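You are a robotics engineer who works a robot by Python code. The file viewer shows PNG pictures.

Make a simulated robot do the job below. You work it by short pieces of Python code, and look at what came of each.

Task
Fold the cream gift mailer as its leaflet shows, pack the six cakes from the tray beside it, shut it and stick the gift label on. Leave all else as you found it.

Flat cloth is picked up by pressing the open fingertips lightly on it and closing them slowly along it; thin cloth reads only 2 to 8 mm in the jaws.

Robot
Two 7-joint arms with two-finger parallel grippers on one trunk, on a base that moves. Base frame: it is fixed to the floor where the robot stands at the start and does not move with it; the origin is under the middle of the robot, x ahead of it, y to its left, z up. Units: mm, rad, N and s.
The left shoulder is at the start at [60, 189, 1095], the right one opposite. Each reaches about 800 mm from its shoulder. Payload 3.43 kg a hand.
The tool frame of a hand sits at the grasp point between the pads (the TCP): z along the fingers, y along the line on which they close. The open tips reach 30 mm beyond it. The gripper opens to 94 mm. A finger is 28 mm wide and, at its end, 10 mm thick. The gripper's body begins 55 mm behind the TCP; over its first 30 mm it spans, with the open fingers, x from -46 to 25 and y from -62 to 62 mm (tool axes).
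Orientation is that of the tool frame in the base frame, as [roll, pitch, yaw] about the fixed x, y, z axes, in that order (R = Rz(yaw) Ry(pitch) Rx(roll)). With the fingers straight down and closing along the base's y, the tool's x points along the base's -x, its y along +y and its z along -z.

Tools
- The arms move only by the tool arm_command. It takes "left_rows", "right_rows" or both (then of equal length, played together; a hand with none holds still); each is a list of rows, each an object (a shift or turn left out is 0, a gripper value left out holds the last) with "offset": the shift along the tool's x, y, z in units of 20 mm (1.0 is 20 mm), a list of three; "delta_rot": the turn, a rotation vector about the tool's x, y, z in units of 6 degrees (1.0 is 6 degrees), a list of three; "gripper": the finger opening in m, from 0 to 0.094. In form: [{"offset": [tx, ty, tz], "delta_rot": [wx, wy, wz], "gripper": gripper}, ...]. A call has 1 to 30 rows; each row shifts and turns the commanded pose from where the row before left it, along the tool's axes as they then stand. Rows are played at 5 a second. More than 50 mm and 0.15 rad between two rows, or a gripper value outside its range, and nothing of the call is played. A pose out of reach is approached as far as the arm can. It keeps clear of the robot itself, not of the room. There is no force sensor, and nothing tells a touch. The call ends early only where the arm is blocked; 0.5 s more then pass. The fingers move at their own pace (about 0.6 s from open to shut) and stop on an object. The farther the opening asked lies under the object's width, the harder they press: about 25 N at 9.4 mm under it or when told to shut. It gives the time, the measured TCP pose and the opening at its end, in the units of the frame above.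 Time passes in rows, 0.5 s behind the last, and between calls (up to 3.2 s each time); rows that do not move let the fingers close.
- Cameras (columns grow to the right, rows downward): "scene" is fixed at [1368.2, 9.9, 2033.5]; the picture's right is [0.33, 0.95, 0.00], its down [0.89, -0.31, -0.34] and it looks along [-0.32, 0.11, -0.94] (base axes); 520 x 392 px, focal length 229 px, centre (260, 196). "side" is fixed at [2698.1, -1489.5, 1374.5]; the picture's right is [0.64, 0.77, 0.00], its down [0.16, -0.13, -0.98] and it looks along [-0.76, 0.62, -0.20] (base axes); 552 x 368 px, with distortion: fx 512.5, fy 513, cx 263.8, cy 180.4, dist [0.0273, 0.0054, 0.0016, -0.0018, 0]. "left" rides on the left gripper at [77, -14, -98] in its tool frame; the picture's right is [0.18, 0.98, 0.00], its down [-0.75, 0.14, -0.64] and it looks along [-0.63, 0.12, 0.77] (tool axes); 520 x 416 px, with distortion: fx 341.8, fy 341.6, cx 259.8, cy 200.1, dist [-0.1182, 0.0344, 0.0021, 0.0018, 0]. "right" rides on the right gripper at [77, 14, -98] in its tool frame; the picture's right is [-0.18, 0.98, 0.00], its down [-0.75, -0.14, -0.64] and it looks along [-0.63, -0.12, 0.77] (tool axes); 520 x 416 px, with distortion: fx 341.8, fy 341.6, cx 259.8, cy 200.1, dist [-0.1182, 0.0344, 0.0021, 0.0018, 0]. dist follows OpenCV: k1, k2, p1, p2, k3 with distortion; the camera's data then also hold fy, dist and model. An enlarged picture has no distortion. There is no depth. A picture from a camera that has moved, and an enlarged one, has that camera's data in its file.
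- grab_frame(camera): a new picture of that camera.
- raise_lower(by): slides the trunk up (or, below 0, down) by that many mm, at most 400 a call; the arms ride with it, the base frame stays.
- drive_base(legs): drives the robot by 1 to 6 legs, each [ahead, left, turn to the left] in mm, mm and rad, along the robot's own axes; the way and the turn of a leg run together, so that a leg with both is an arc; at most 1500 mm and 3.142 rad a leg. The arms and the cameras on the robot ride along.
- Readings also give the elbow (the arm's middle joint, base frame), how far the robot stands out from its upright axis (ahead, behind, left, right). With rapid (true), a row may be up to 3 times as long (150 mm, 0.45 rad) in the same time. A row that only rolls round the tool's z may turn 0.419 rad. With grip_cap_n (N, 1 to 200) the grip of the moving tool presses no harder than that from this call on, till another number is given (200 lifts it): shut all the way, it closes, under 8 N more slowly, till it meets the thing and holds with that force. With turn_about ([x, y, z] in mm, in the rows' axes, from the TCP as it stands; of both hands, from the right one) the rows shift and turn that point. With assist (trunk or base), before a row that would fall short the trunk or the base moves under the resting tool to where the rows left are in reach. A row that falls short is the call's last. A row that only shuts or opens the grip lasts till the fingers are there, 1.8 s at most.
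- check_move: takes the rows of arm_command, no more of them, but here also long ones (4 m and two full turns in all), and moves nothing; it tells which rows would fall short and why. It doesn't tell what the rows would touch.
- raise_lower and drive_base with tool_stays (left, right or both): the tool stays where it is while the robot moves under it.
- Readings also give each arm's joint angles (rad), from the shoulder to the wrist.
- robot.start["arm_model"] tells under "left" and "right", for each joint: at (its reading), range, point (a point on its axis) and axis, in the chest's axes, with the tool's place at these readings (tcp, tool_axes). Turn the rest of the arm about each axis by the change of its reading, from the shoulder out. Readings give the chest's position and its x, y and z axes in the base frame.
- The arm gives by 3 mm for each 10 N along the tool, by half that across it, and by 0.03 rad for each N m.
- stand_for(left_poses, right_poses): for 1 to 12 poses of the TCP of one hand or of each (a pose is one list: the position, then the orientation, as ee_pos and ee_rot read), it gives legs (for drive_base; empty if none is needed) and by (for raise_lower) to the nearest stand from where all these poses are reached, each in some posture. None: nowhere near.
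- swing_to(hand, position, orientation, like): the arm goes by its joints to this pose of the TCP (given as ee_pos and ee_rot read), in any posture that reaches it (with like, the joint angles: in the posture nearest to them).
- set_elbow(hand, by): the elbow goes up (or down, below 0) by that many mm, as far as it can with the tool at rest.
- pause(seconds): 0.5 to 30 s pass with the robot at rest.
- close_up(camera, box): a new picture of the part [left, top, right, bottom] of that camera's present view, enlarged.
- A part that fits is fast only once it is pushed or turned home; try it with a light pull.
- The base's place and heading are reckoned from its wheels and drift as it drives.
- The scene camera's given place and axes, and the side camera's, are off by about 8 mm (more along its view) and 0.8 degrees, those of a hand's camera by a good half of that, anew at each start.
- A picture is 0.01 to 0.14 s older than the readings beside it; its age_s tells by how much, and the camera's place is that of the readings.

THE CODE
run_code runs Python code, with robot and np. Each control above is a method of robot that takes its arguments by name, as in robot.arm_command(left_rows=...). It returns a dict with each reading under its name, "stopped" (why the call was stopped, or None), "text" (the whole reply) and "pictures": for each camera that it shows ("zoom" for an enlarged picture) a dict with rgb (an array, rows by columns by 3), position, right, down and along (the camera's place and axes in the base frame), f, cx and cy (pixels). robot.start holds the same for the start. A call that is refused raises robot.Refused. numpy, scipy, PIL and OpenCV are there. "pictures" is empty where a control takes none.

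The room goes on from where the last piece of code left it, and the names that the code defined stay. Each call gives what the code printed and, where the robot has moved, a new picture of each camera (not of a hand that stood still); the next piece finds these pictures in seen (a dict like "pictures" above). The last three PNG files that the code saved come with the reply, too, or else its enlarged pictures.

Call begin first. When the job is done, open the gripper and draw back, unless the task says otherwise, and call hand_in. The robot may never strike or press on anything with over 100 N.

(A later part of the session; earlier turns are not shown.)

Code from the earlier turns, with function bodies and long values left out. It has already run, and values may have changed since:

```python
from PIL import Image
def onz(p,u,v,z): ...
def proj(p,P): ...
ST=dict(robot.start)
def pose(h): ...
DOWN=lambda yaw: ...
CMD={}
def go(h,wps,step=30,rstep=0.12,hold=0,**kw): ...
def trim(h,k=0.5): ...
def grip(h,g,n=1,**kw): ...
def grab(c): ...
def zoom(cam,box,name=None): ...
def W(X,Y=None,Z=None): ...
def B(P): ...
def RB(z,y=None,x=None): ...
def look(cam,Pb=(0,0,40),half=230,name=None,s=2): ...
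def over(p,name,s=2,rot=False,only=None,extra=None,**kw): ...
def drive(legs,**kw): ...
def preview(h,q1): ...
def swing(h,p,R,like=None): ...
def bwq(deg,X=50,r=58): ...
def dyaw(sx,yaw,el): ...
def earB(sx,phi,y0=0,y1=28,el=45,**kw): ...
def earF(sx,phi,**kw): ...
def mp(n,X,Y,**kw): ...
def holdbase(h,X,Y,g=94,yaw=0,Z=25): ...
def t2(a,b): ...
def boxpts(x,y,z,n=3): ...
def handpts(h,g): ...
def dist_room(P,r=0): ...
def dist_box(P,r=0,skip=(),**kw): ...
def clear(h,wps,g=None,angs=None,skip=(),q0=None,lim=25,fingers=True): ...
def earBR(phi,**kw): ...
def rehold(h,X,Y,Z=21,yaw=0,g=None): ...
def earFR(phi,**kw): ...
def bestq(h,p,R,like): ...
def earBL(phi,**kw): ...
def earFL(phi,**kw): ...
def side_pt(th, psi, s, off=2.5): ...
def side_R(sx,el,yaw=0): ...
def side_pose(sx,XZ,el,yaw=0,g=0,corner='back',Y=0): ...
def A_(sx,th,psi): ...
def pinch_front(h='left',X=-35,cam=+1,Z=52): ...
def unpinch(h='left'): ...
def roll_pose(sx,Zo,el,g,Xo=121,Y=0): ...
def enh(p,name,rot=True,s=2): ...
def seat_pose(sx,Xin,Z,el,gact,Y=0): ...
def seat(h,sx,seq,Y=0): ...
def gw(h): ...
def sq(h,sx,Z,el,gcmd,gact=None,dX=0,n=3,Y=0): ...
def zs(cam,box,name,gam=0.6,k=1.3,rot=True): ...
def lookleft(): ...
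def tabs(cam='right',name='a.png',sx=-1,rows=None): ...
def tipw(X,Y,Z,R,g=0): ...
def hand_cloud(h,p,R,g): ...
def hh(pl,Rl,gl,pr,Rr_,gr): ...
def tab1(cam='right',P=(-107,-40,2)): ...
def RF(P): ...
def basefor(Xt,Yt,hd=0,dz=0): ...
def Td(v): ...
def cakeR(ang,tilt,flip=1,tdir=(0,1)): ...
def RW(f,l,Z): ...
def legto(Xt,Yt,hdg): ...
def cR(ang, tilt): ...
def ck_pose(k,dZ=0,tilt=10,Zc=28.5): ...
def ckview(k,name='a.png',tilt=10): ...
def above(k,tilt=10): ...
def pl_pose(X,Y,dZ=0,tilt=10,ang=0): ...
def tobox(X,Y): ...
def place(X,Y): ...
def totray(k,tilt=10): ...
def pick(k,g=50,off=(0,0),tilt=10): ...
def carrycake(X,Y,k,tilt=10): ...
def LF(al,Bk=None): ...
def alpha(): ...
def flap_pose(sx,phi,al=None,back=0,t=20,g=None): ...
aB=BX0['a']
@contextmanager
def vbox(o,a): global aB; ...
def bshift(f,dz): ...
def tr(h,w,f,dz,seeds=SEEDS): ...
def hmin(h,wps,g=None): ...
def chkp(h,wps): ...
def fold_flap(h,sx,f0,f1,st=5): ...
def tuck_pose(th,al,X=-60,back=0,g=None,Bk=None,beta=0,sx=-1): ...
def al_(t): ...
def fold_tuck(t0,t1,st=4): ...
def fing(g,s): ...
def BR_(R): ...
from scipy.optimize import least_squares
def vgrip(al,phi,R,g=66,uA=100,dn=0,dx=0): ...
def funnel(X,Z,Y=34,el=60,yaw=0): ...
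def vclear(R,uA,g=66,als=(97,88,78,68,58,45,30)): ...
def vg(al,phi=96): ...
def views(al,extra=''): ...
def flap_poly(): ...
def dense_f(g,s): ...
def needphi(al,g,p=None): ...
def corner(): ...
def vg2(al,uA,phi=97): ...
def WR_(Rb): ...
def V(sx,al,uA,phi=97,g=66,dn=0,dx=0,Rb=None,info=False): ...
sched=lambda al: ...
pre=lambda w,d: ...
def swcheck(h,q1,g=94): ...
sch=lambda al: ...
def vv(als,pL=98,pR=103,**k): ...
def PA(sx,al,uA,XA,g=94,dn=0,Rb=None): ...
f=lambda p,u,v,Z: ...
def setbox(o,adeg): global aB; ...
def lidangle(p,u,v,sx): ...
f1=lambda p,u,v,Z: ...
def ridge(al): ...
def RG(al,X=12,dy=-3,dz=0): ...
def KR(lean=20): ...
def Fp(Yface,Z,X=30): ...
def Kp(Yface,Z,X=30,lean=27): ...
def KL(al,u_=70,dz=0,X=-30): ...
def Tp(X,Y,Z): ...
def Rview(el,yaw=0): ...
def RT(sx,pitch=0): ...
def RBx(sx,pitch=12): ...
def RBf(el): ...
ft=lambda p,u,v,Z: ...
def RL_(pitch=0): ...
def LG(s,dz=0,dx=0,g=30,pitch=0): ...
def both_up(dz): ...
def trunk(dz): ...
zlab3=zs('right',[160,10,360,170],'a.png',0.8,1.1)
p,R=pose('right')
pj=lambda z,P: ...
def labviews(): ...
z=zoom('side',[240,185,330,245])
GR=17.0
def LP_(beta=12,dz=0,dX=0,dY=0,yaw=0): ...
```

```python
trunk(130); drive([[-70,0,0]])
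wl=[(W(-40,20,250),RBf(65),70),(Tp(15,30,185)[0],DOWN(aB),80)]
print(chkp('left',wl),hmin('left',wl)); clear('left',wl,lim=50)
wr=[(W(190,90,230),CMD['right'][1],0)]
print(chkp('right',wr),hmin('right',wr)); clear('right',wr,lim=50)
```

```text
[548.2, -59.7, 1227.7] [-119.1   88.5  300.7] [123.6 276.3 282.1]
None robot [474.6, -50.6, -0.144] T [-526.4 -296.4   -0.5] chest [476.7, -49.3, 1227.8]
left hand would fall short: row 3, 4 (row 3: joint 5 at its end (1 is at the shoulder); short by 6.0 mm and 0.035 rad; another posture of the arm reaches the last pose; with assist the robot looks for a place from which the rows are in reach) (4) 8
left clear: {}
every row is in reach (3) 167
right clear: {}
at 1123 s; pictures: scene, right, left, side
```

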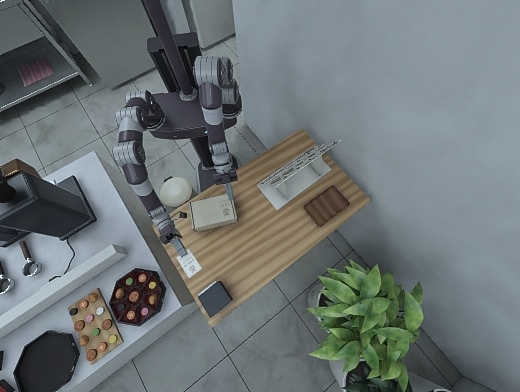

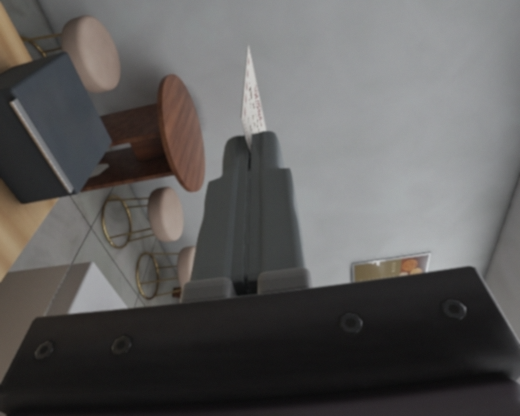

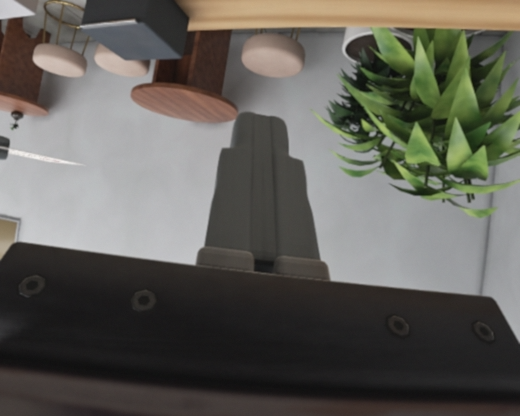

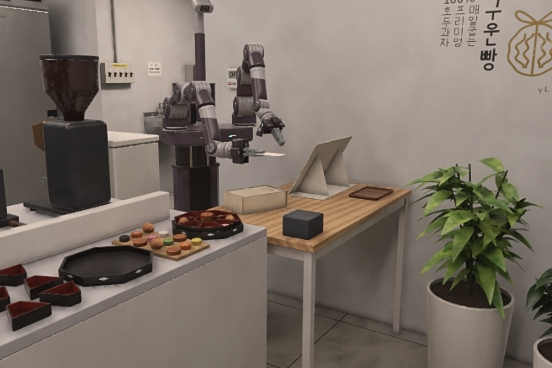

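```python
w1=LP_(10,dz=45)
wr=[(W(170,80,230),CMD['right'][1],0),(W(90,-40,175),w1[1],0),w1]
print(chkp('right',wr),hmin('right',wr)); clear('right',wr,lim=50)
print(chkp('right',wr+[LP_(10),LP_(10,dY=-45)]))
```

```text
every row is in reach (8) 87
right clear: {}
every row is in reach (10)
at 1123 s; pictures: scene, side
```

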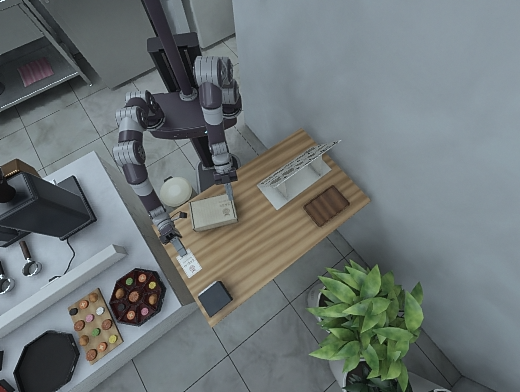

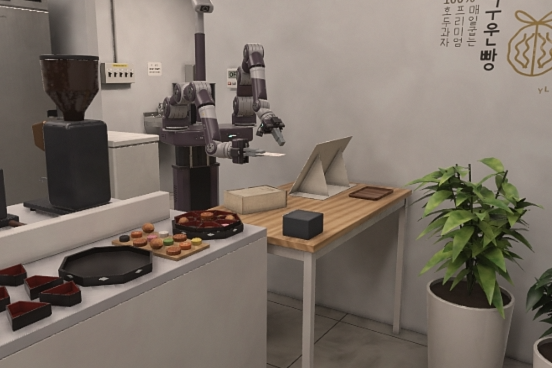

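```python
go('right',wr,step=15,rstep=0.06,hold=2); trim('right')
pv=(W(-10,40,270),DOWN(aB)); q1=bestq('left',*pv,[-.4,1,.1,1.2,0,.7,.5]); swcheck('left',q1,80)
pv=(W(-30,40,250),RBf(80)); q2=bestq('left',*pv,[-.4,1,.1,1.2,0,.7,.5]); swcheck('left',q2,80)
print(ST['right_elbow'],B(ST['right_elbow']))
```

```text
right B [ 21.1 -60.1 140.2] errB [ 1.1  1.2 -1.4] rerr [-0.004, 0.002, -0.003] g 0.0 q [-0.76, 1.09, 0.63, 1.77, 0.71, -1.66, 1.8] t 1130.0
q [-0.36, 0.85, 0.03, 1.32, -0.0, 0.94, 0.4] 0.1
0.0 [-123.   15.  302.] minZ 271 other 97 {}
0.17 [-85.  31. 287.] minZ 250 other 104 {}
0.33 [-53.  40. 275.] minZ 235 other 104 {}
0.5 [-30.  44. 268.] minZ 227 other 114 {}
0.67 [-15.  44. 264.] minZ 224 other 114 {}
0.83 [ -9.  43. 265.] minZ 229 other 110 {}
1.0 [-10.  40. 270.] minZ 240 other 110 {}
q [-0.35, 0.73, 0.14, 1.5, -0.12, 0.61, 0.48] 0.0
0.0 [-123.   15.  302.] minZ 271 other 97 {}
0.17 [-90.  26. 287.] minZ 252 other 101 {}
0.33 [-63.  32. 275.] minZ 236 other 99 {}
0.5 [-44.  35. 265.] minZ 225 other 100 {}
0.67 [-32.  37. 257.] minZ 217 other 105 {}
0.83 [-28.  38. 252.] minZ 215 other 98 {}
1.0 [-30.  40. 250.] minZ 218 other 95 {}
[745.8, -73.6, 1244.4] [ -19.7 -219.8  443.9]
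at 1130 s; pictures: scene, right, side
```

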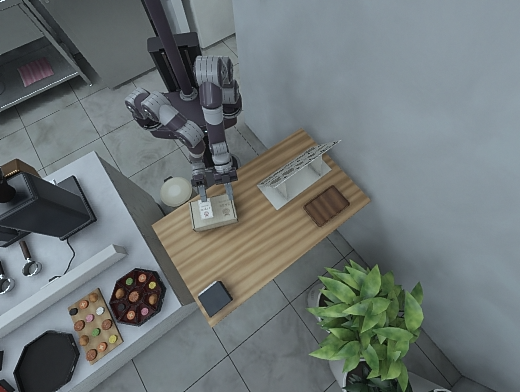

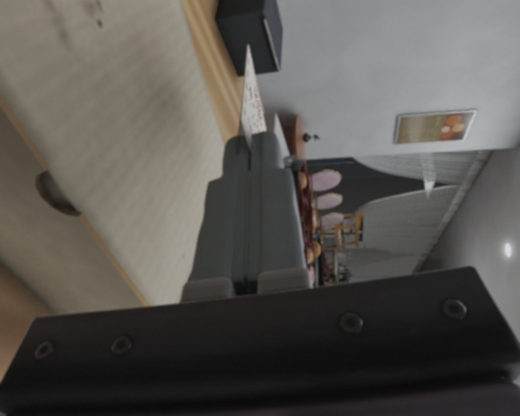

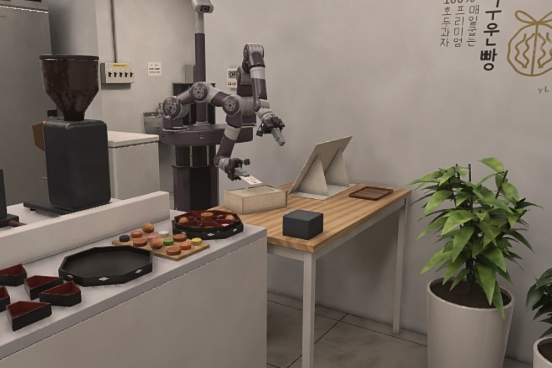

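```python
go('right',[LP_(10,dz=12)],step=8,hold=2); trim('right')
def topview(name='a.png',half=150):
    z=look('scene',(0,0,77),half=half,name=name); return z
zt=topview(); print(zt['rgb'].shape)
over(zt,'b.png',only=('lid','SL','SR','F','Bk'))
z2=look('side',(20,0,77),half=130,name='c.png')
```

```text
right B [ 19.  -62.4 110.1] errB [-1.  -1.1  1.5] rerr [-0.004, 0.002, -0.003] g 0.0 q [-0.77, 1.2, 0.63, 1.66, 0.71, -1.66, 1.8] t 1131.4
(392, 520, 3)
at 1131 s; pictures: scene, right, side, a.png, b.png, c.png
```

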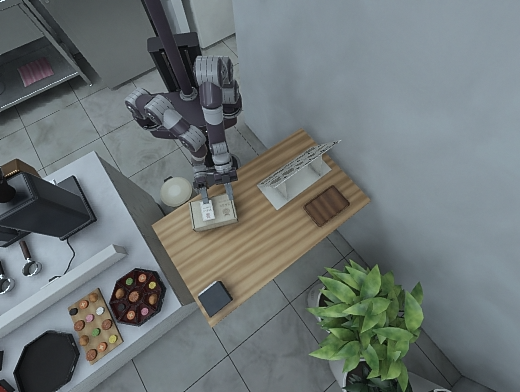

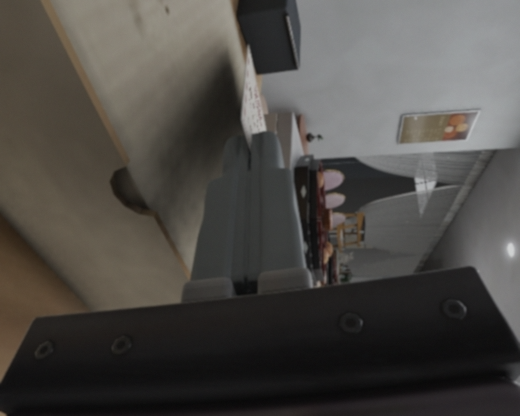

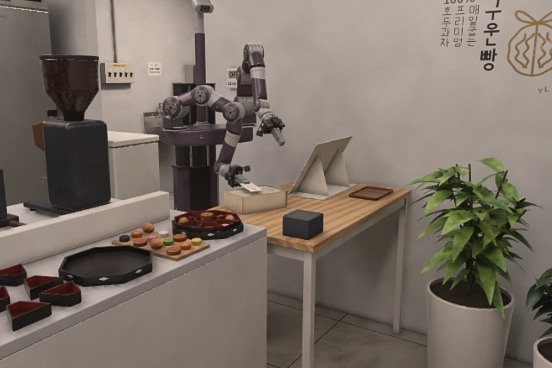

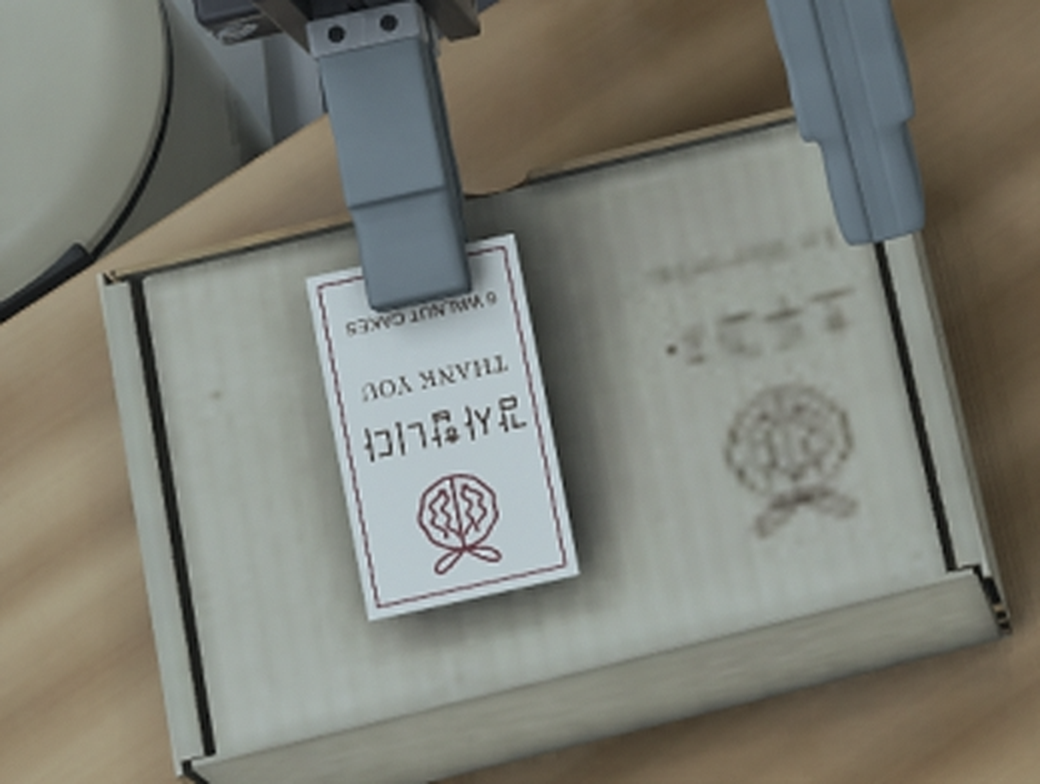

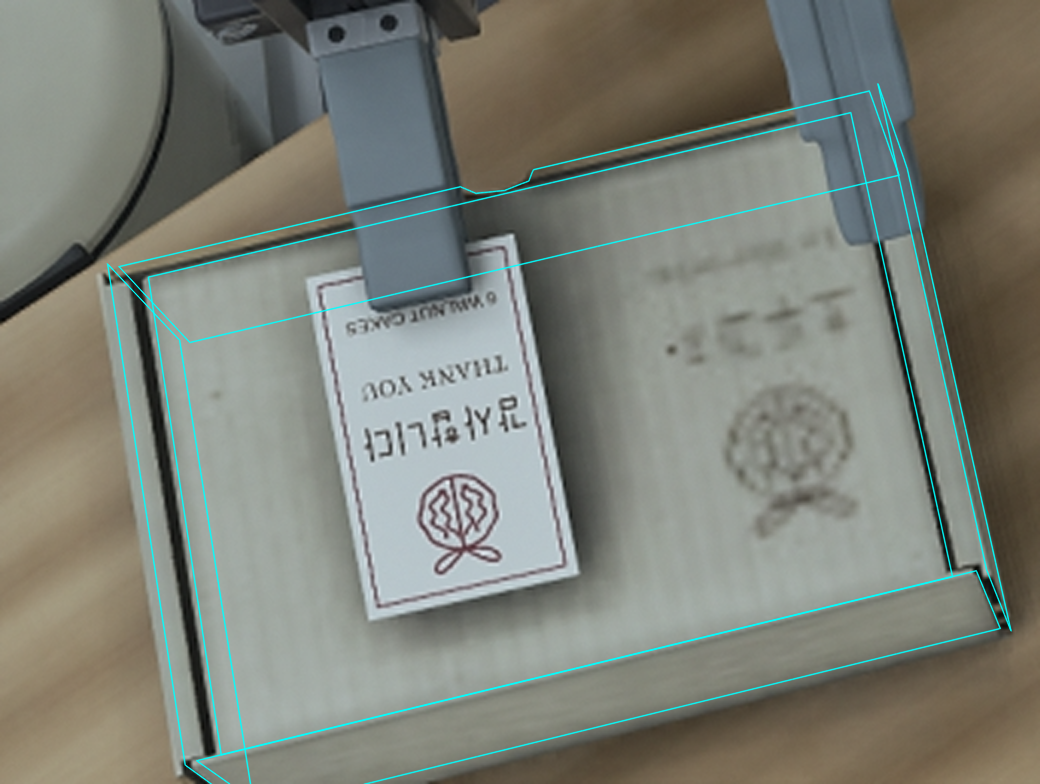

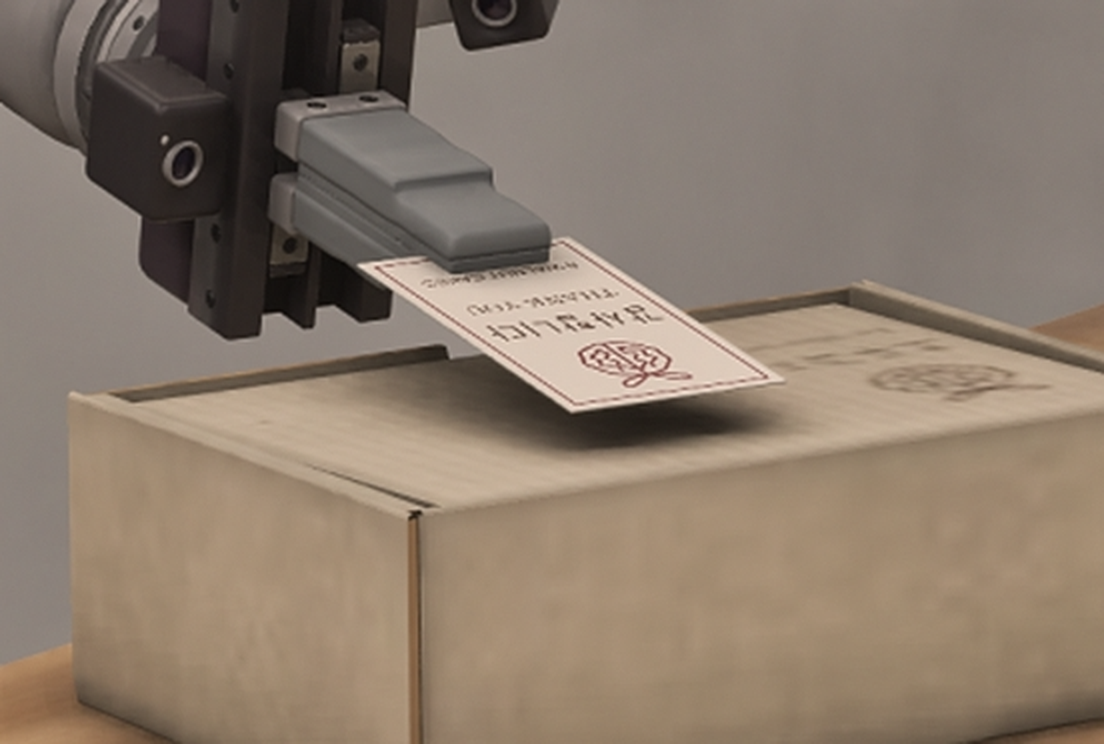

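```python
fs=lambda p,u,v,Z: B(onz(p,u/2,v/2,800.5+Z))
def boxfit(p,pts):
    # pts: [(u,v,(X,Y))] at wall-top height
    A=np.array([fs(p,u,v,77)[:2] for u,v,_ in pts]); Bq=np.array([q for *_,q in pts],float)
    def res(x):
        c,s=np.cos(x[2]),np.sin(x[2]); return ((Bq@np.array([[c,s],[-s,c]])+x[:2])-A).ravel()
    s=least_squares(res,[0,0,0]); print('box',np.round(s.x[:2],1),round(np.degrees(s.x[2]),2),'res',np.round(s.fun,1)); return s.x
def inbox(x,P):
    c,s=np.cos(x[2]),np.sin(x[2]); return (np.array(P)[:,:2]-x[:2])@np.array([[c,-s],[s,c]])
BP=[(99,273,(117.5,-77)),(177,776,(117.5,77)),(990,575,(-117.5,77)),(553,171,(-13,-77))]
x=boxfit(zt,BP)
p,R=pose('right'); zf=B(p+R@[0,0,113])[2]; zn=B(p+R@[0,0,13])[2]; print(zf,zn)
Q=inbox(x,[fs(zt,306,279,zn),fs(zt,513,233,zn),fs(zt,578,573,zf),fs(zt,369,621,zf)]); print(np.round(Q,1))
d=(Q[2]+Q[3]-Q[0]-Q[1])/2; print('far mid',(Q[2]+Q[3])/2,'yaw',np.degrees(np.arctan2(-d[0],d[1])),'len',np.linalg.norm(d))
print('lid side gaps',inbox(x,[fs(zt,137,285,76),fs(zt,209,752,77),fs(zt,949,568,77),fs(zt,880,245,76)]))
```

```text
box [-0.2  2.8] -0.27 res [-1.8 -0.1 -0.9 -0.5 -0.6  1.4  3.3 -0.8]
90.06943623716802 107.7955988591433
[[ 54.3 -48.5]
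 [ -5.7 -48. ]
 [ -3.9  50.4]
 [ 56.   49.9]]
far mid [26.1 50.2] yaw -1.0448167296280582 len 98.47238501234305
lid side gaps [[ 109.1  -70.9]
 [ 108.6   72.8]
 [-105.9   70.7]
 [-106.   -30.4]]
at 1131 s; pictures: none, as the robot has not moved
```

```python
CO=dict(dX=-4.7,dY=0,yaw=1.1)
go('right',[LP_(10,dz=10,**CO),LP_(10,dz=3,**CO)],step=3,hold=2); trim('right')
p,R=pose('right'); print(B(p+R@[0,0,113]))
zt=topview(); z2=look('side',(20,0,77),half=100,name='c.png')
```

```text
right B [ 17.7 -61.2  98.3] errB [ 1.2  0.  -1.3] rerr [0.003, -0.001, 0.006] g 0.0 q [-0.75, 1.24, 0.63, 1.63, 0.68, -1.68, 1.79] t 1132.9
[14.9 50.1 79. ]
at 1133 s; pictures: scene, right, side, a.png, c.png
```

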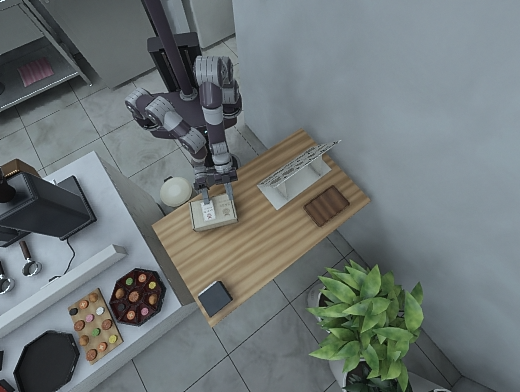

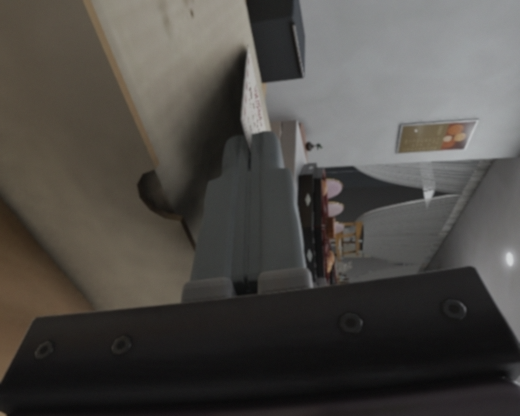

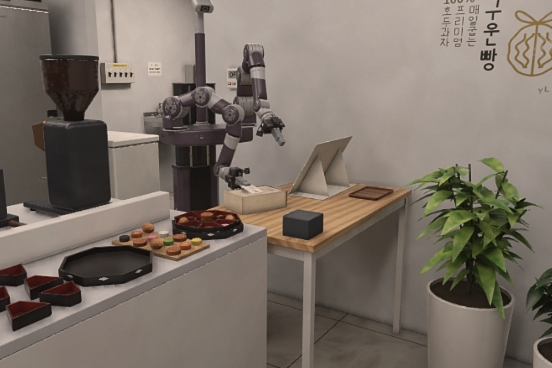

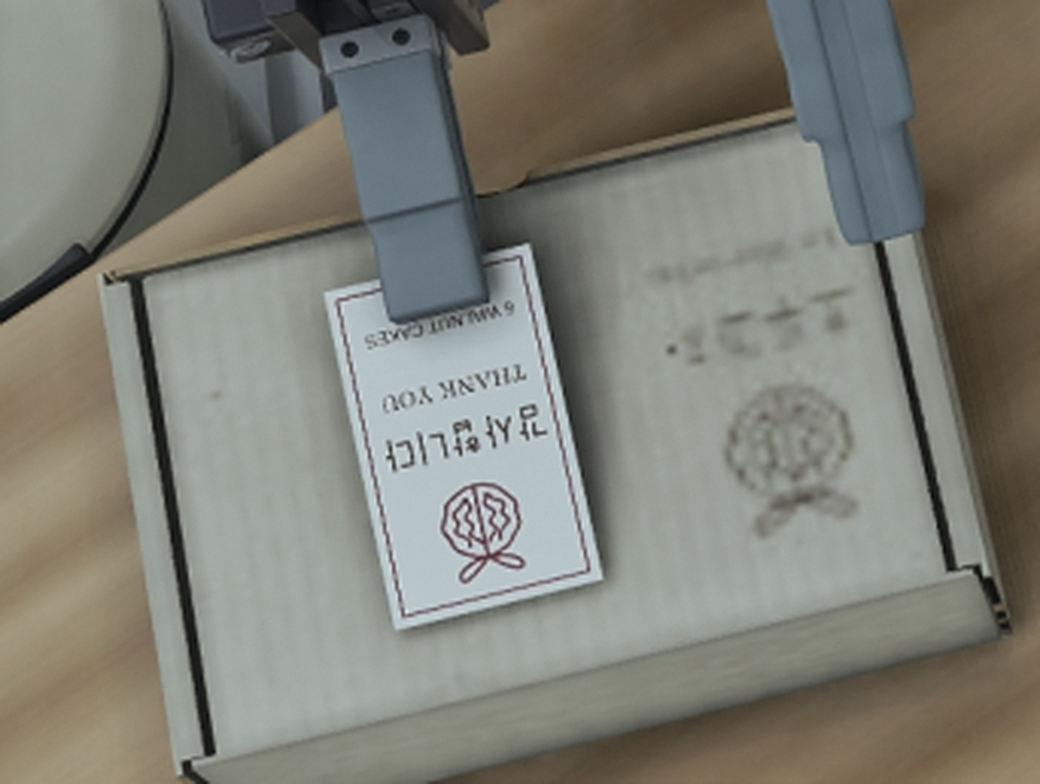

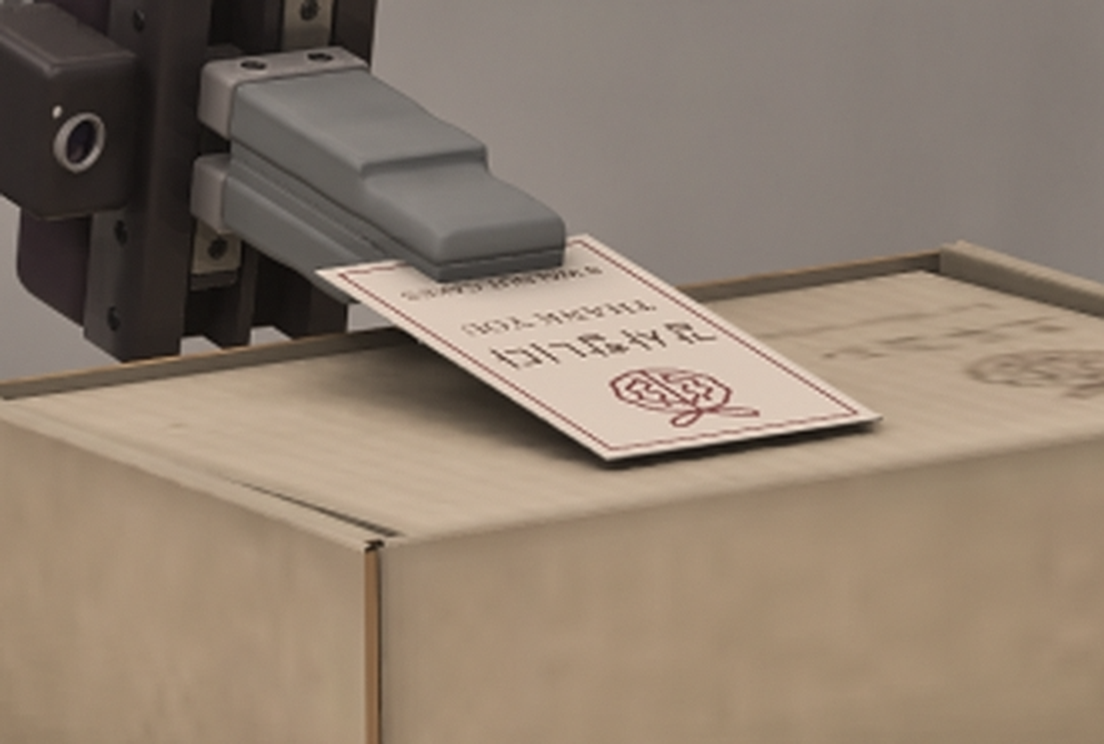

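```python
x=x+np.array([1.4,0,0])
p,R=pose('right'); zf=B(p+R@[0,0,113])[2]; zn=B(p+R@[0,0,13])[2]
Q=inbox(x,[fs(zt,324,292,zn),fs(zt,528,243,zn),fs(zt,603,580,zf),fs(zt,395,630,zf)]); print(np.round(Q,1))
d=(Q[2]+Q[3]-Q[0]-Q[1])/2; fm=(Q[2]+Q[3])/2; yw=np.degrees(np.arctan2(-d[0],d[1])); print('far mid',fm,'yaw',yw)
if abs(fm[0]-20)>0.8: CO['dX']+=float(20-fm[0])
if abs(fm[1]-50)>0.8: CO['dY']+=float(50-fm[1])
print(CO)
go('right',[LP_(10,dz=3,**CO),LP_(10,dz=-0.5,**CO)],step=1,hold=3)
p,R=pose('right'); print(B(p+R@[0,0,113]))
z2=look('side',(20,0,77),half=100,name='b.png')
grip('right',5,n=4)
zt=topview(); z2=look('side',(20,0,77),half=100,name='c.png')
```

```text
[[ 50.7 -47.9]
 [ -9.2 -48.4]
 [-10.3  50.9]
 [ 50.   51.1]]
far mid [19.8 51. ] yaw 0.5472833439926145
{'dX': -4.7, 'dY': -1.0104877543037105, 'yaw': 1.1}
right B [ 16.3 -62.6  95.8] errB [-0.1 -0.3 -0.3] rerr [0.008, 0.0, -0.001] g 0.0 q [-0.77, 1.25, 0.62, 1.61, 0.7, -1.67, 1.79] t 1134.8
[14.3 48.9 77.1]
right B [ 15.4 -61.6  94.3] errB [-1.   0.7 -1.8] rerr [0.0, 0.001, -0.002] g 4.0 q [-0.76, 1.25, 0.62, 1.61, 0.7, -1.66, 1.79] t 1136.0
at 1136 s; pictures: scene, right, side, b.png, a.png, c.png
```

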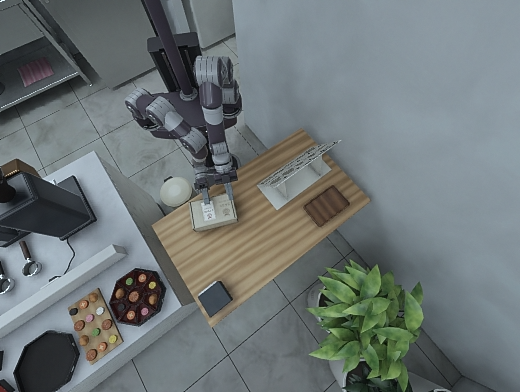

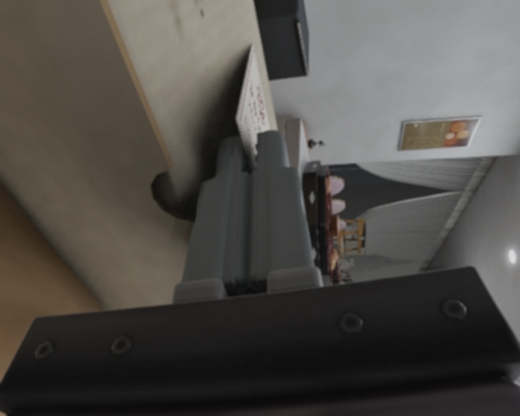

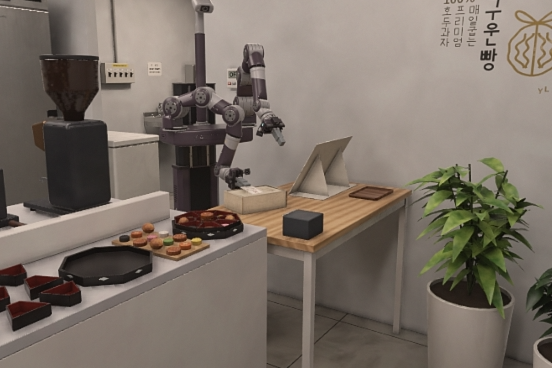

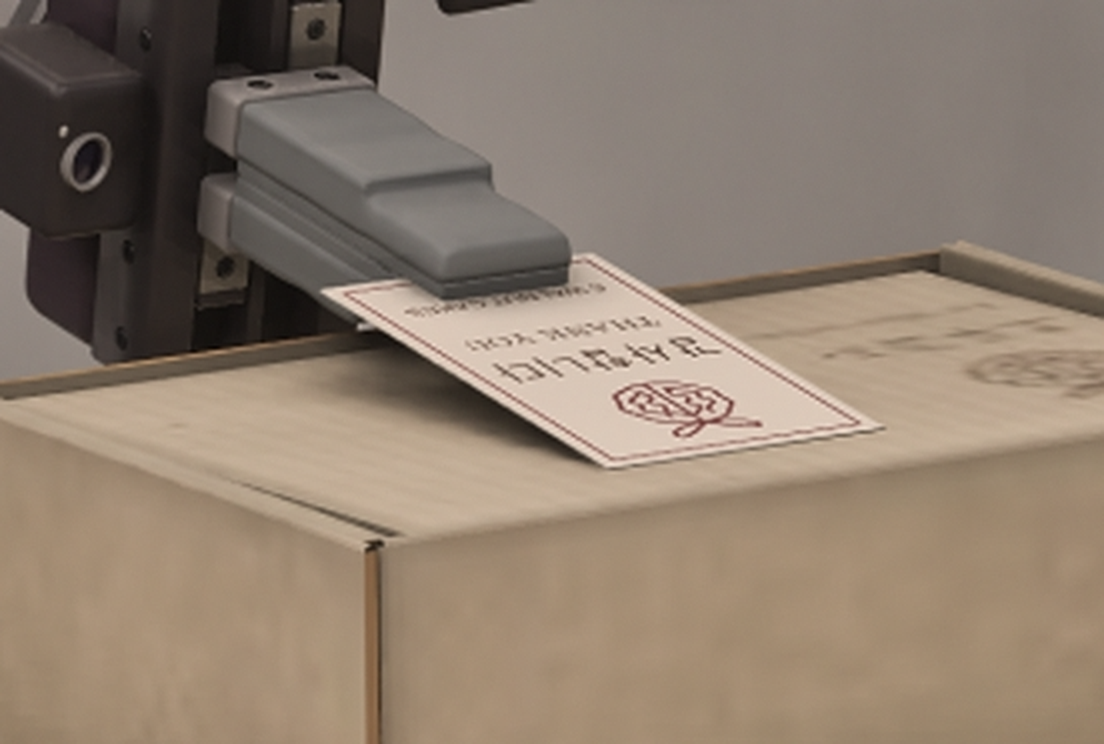

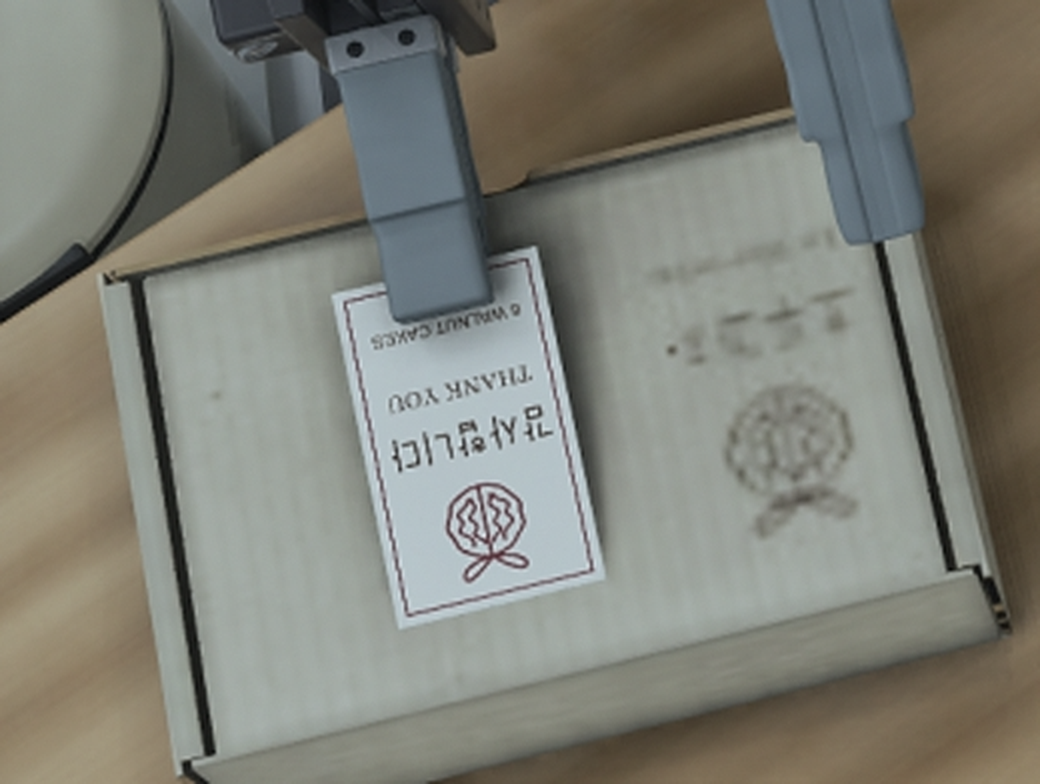

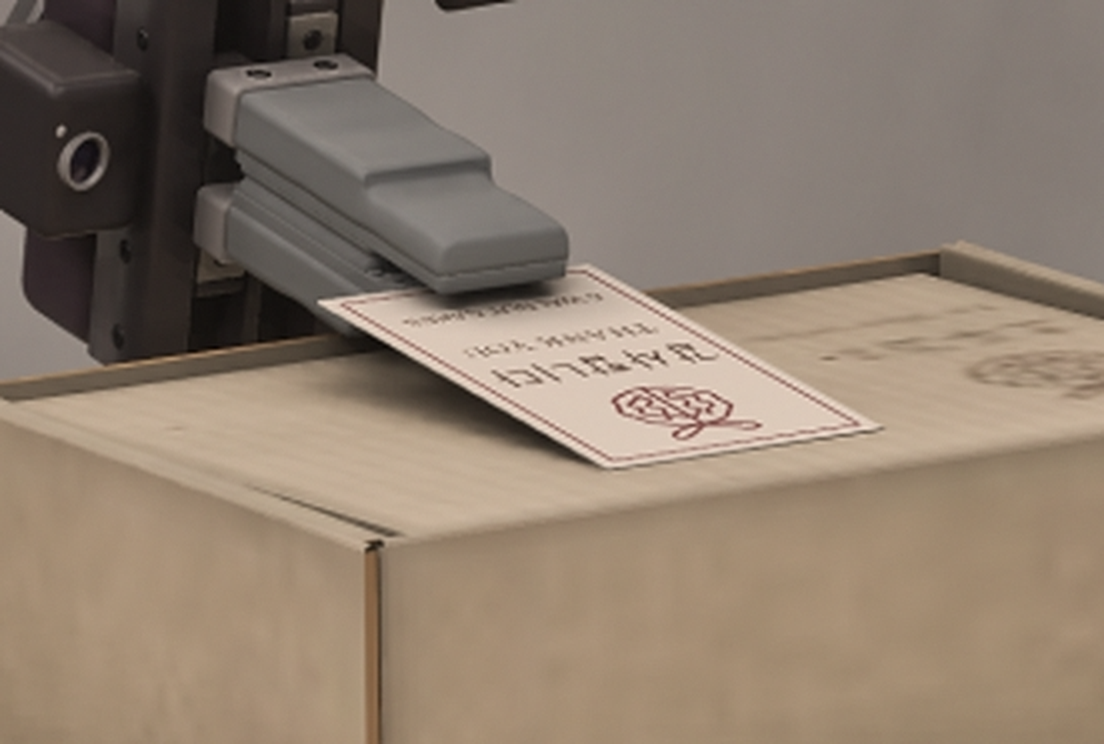

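```python
pv=(W(-20,50,250),RBf(82)); q2=bestq('left',*pv,[-.4,1,.1,1.2,0,.7,.5]); swcheck('left',q2,0)
swing('left',*pv,like=q2)
def Lp(X,Y,Z,el=90): return tipw(X,Y,Z,RBf(el),0)
wl=[Lp(16,53,150),Lp(16,53,92)]
print(chkp('left',wl+[Lp(16,53,75)]),hmin('left',wl+[Lp(16,53,75)]))
go('left',wl,step=20,hold=2); trim('left')
pl=grab('left'); over(pl,'a.png',rot=True,only=('lid',)); z2=look('side',(20,0,77),half=100,name='c.png')
```

```text
q [-0.35, 0.79, 0.11, 1.41, -0.08, 0.7, 0.46] 0.0
0.0 [-123.   15.  302.] minZ 271 other 143 {}
0.17 [-88.  30. 287.] minZ 254 other 142 {}
0.33 [-59.  38. 274.] minZ 241 other 141 {}
0.5 [-38.  43. 264.] minZ 230 other 147 {}
0.67 [-24.  46. 256.] minZ 222 other 144 {}
0.83 [-19.  48. 251.] minZ 218 other 139 {}
1.0 [-20.  50. 250.] minZ 218 other 137 {}
None
left B [-20.5  49.2 249.8] errB [-0.5 -0.8 -0.2] rerr [-0.002, 0.003, 0.003] g 0.0 q [-0.35, 0.8, 0.06, 1.45, -0.09, 0.69, 0.46] t 1138.2
every row is in reach (4) 67
left B [ 17.8  52.6 122.3] errB [ 1.8 -0.4  0.3] rerr [0.004, -0.0, 0.004] g 0.0 q [-0.39, 1.21, 0.06, 1.11, -0.0, 0.77, 0.44] t 1140.8
at 1141 s; pictures: scene, left, side, a.png, c.png
```

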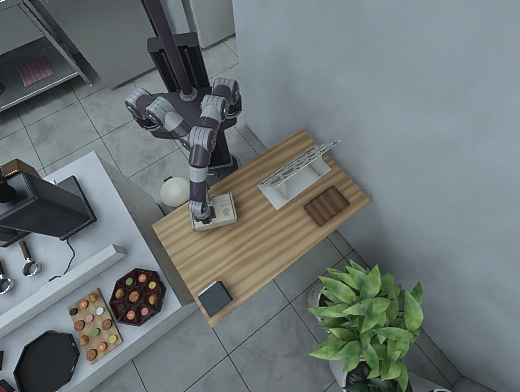

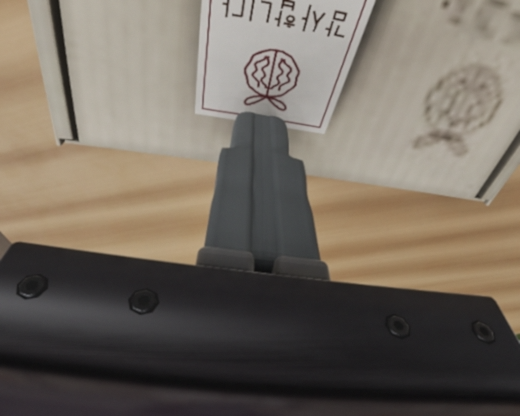

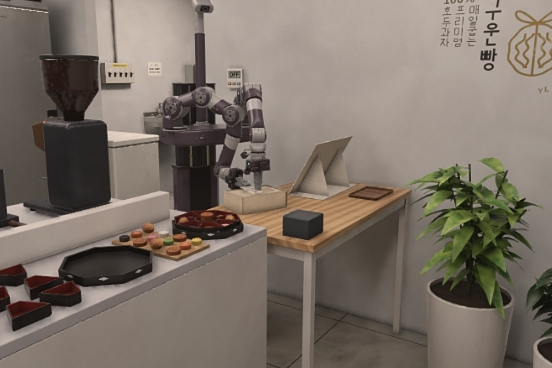

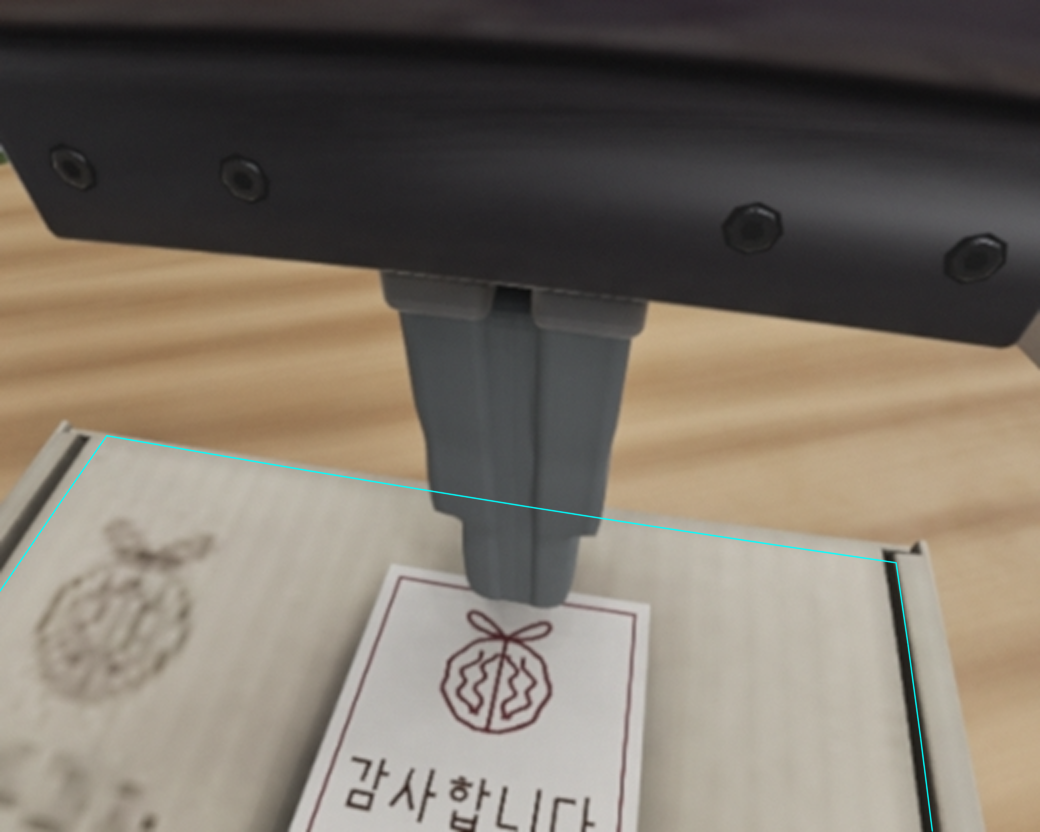

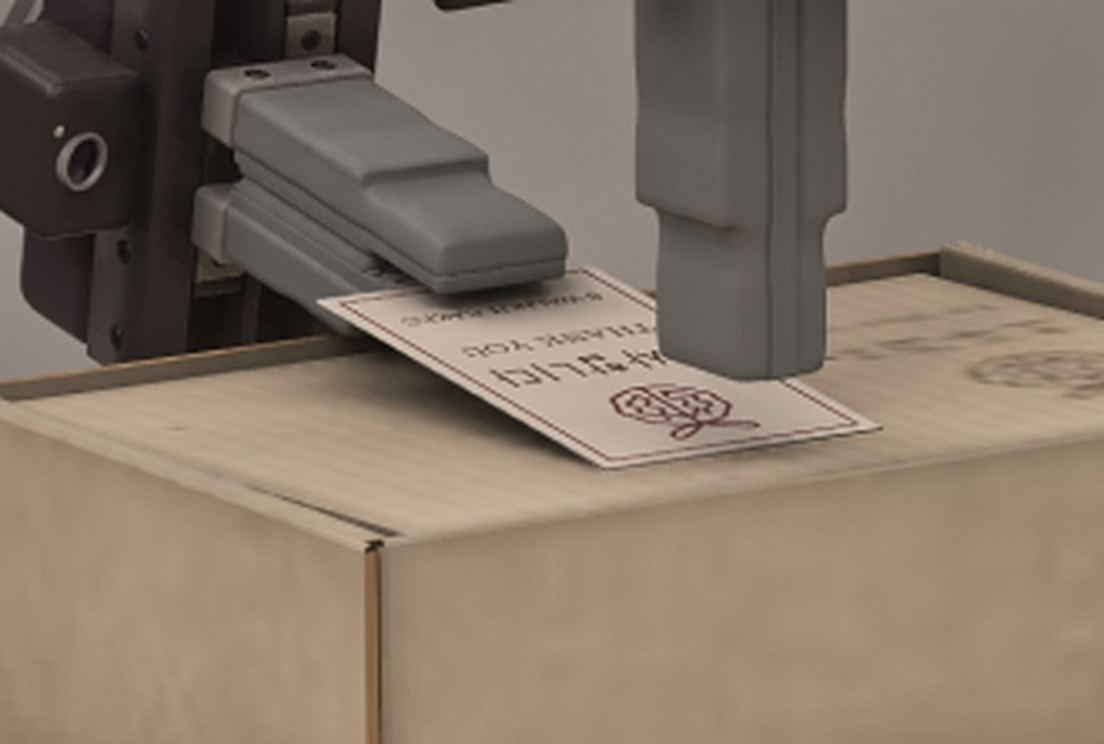

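```python
f=lambda p,u,v,Z: np.round(B(onz(p,520-u/2,416-v/2,800.5+Z)),1)
a_,b_=f(pl,392,565,77),f(pl,650,603,77); c_,d_=f(pl,65,421,77),f(pl,922,541,77); g1,g2=f(pl,82,437,77),f(pl,888,551,77)
print(a_,b_,c_,d_,g1,g2); print('label X offset',(a_+b_)[0]/2-(c_+d_)[0]/2,(a_+b_)[0]/2-(g1+g2)[0]/2,'far edge to rear corners',(c_+d_)[1]/2-(a_+b_)[1]/2)
print('angles',np.degrees(np.arctan2(*(b_-a_)[[1,0]])),np.degrees(np.arctan2(*(d_-c_)[[1,0]])))
```

```text
[-13.5  53.1  77. ] [46.4 54.7 77. ] [-120.7   77.8   77. ] [112.8  82.8  77. ] [-111.8   73.4   77. ] [103.5  78.3  77. ]
label X offset 20.400000000000002 20.599999999999998 far edge to rear corners 26.39999999999999
angles 1.5300743569303377 1.2267028838161125
at 1141 s; pictures: none, as the robot has not moved
```

```python
go('left',[Lp(16,55,83)],step=4,hold=1,quiet=True); go('left',[Lp(16,55,76.5)],step=1.5,hold=2)
z2=look('side',(20,0,77),half=100,name='a.png')
p,R=CMD['right']
go('right',[(p-R[:,2]*8,R,5)],step=2,hold=1)
z2=look('side',(20,0,77),half=100,name='b.png')
pl=grab('left'); over(pl,'c.png',rot=True,only=('lid',))
```

```text
left B [ 14.3  55.6 107.7] errB [-1.7  0.6  1.2] rerr [-0.003, 0.001, -0.007] g 0.0 q [-0.39, 1.25, 0.05, 1.07, 0.0, 0.77, 0.43] t 1143.3
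right B [ 16.  -68.8  97.8] errB [-0.7  1.3  0.3] rerr [0.0, 0.001, -0.002] g 4.1 q [-0.79, 1.24, 0.64, 1.63, 0.72, -1.67, 1.81] t 1144.4
at 1144 s; pictures: scene, right, left, side, a.png, b.png, c.png
```

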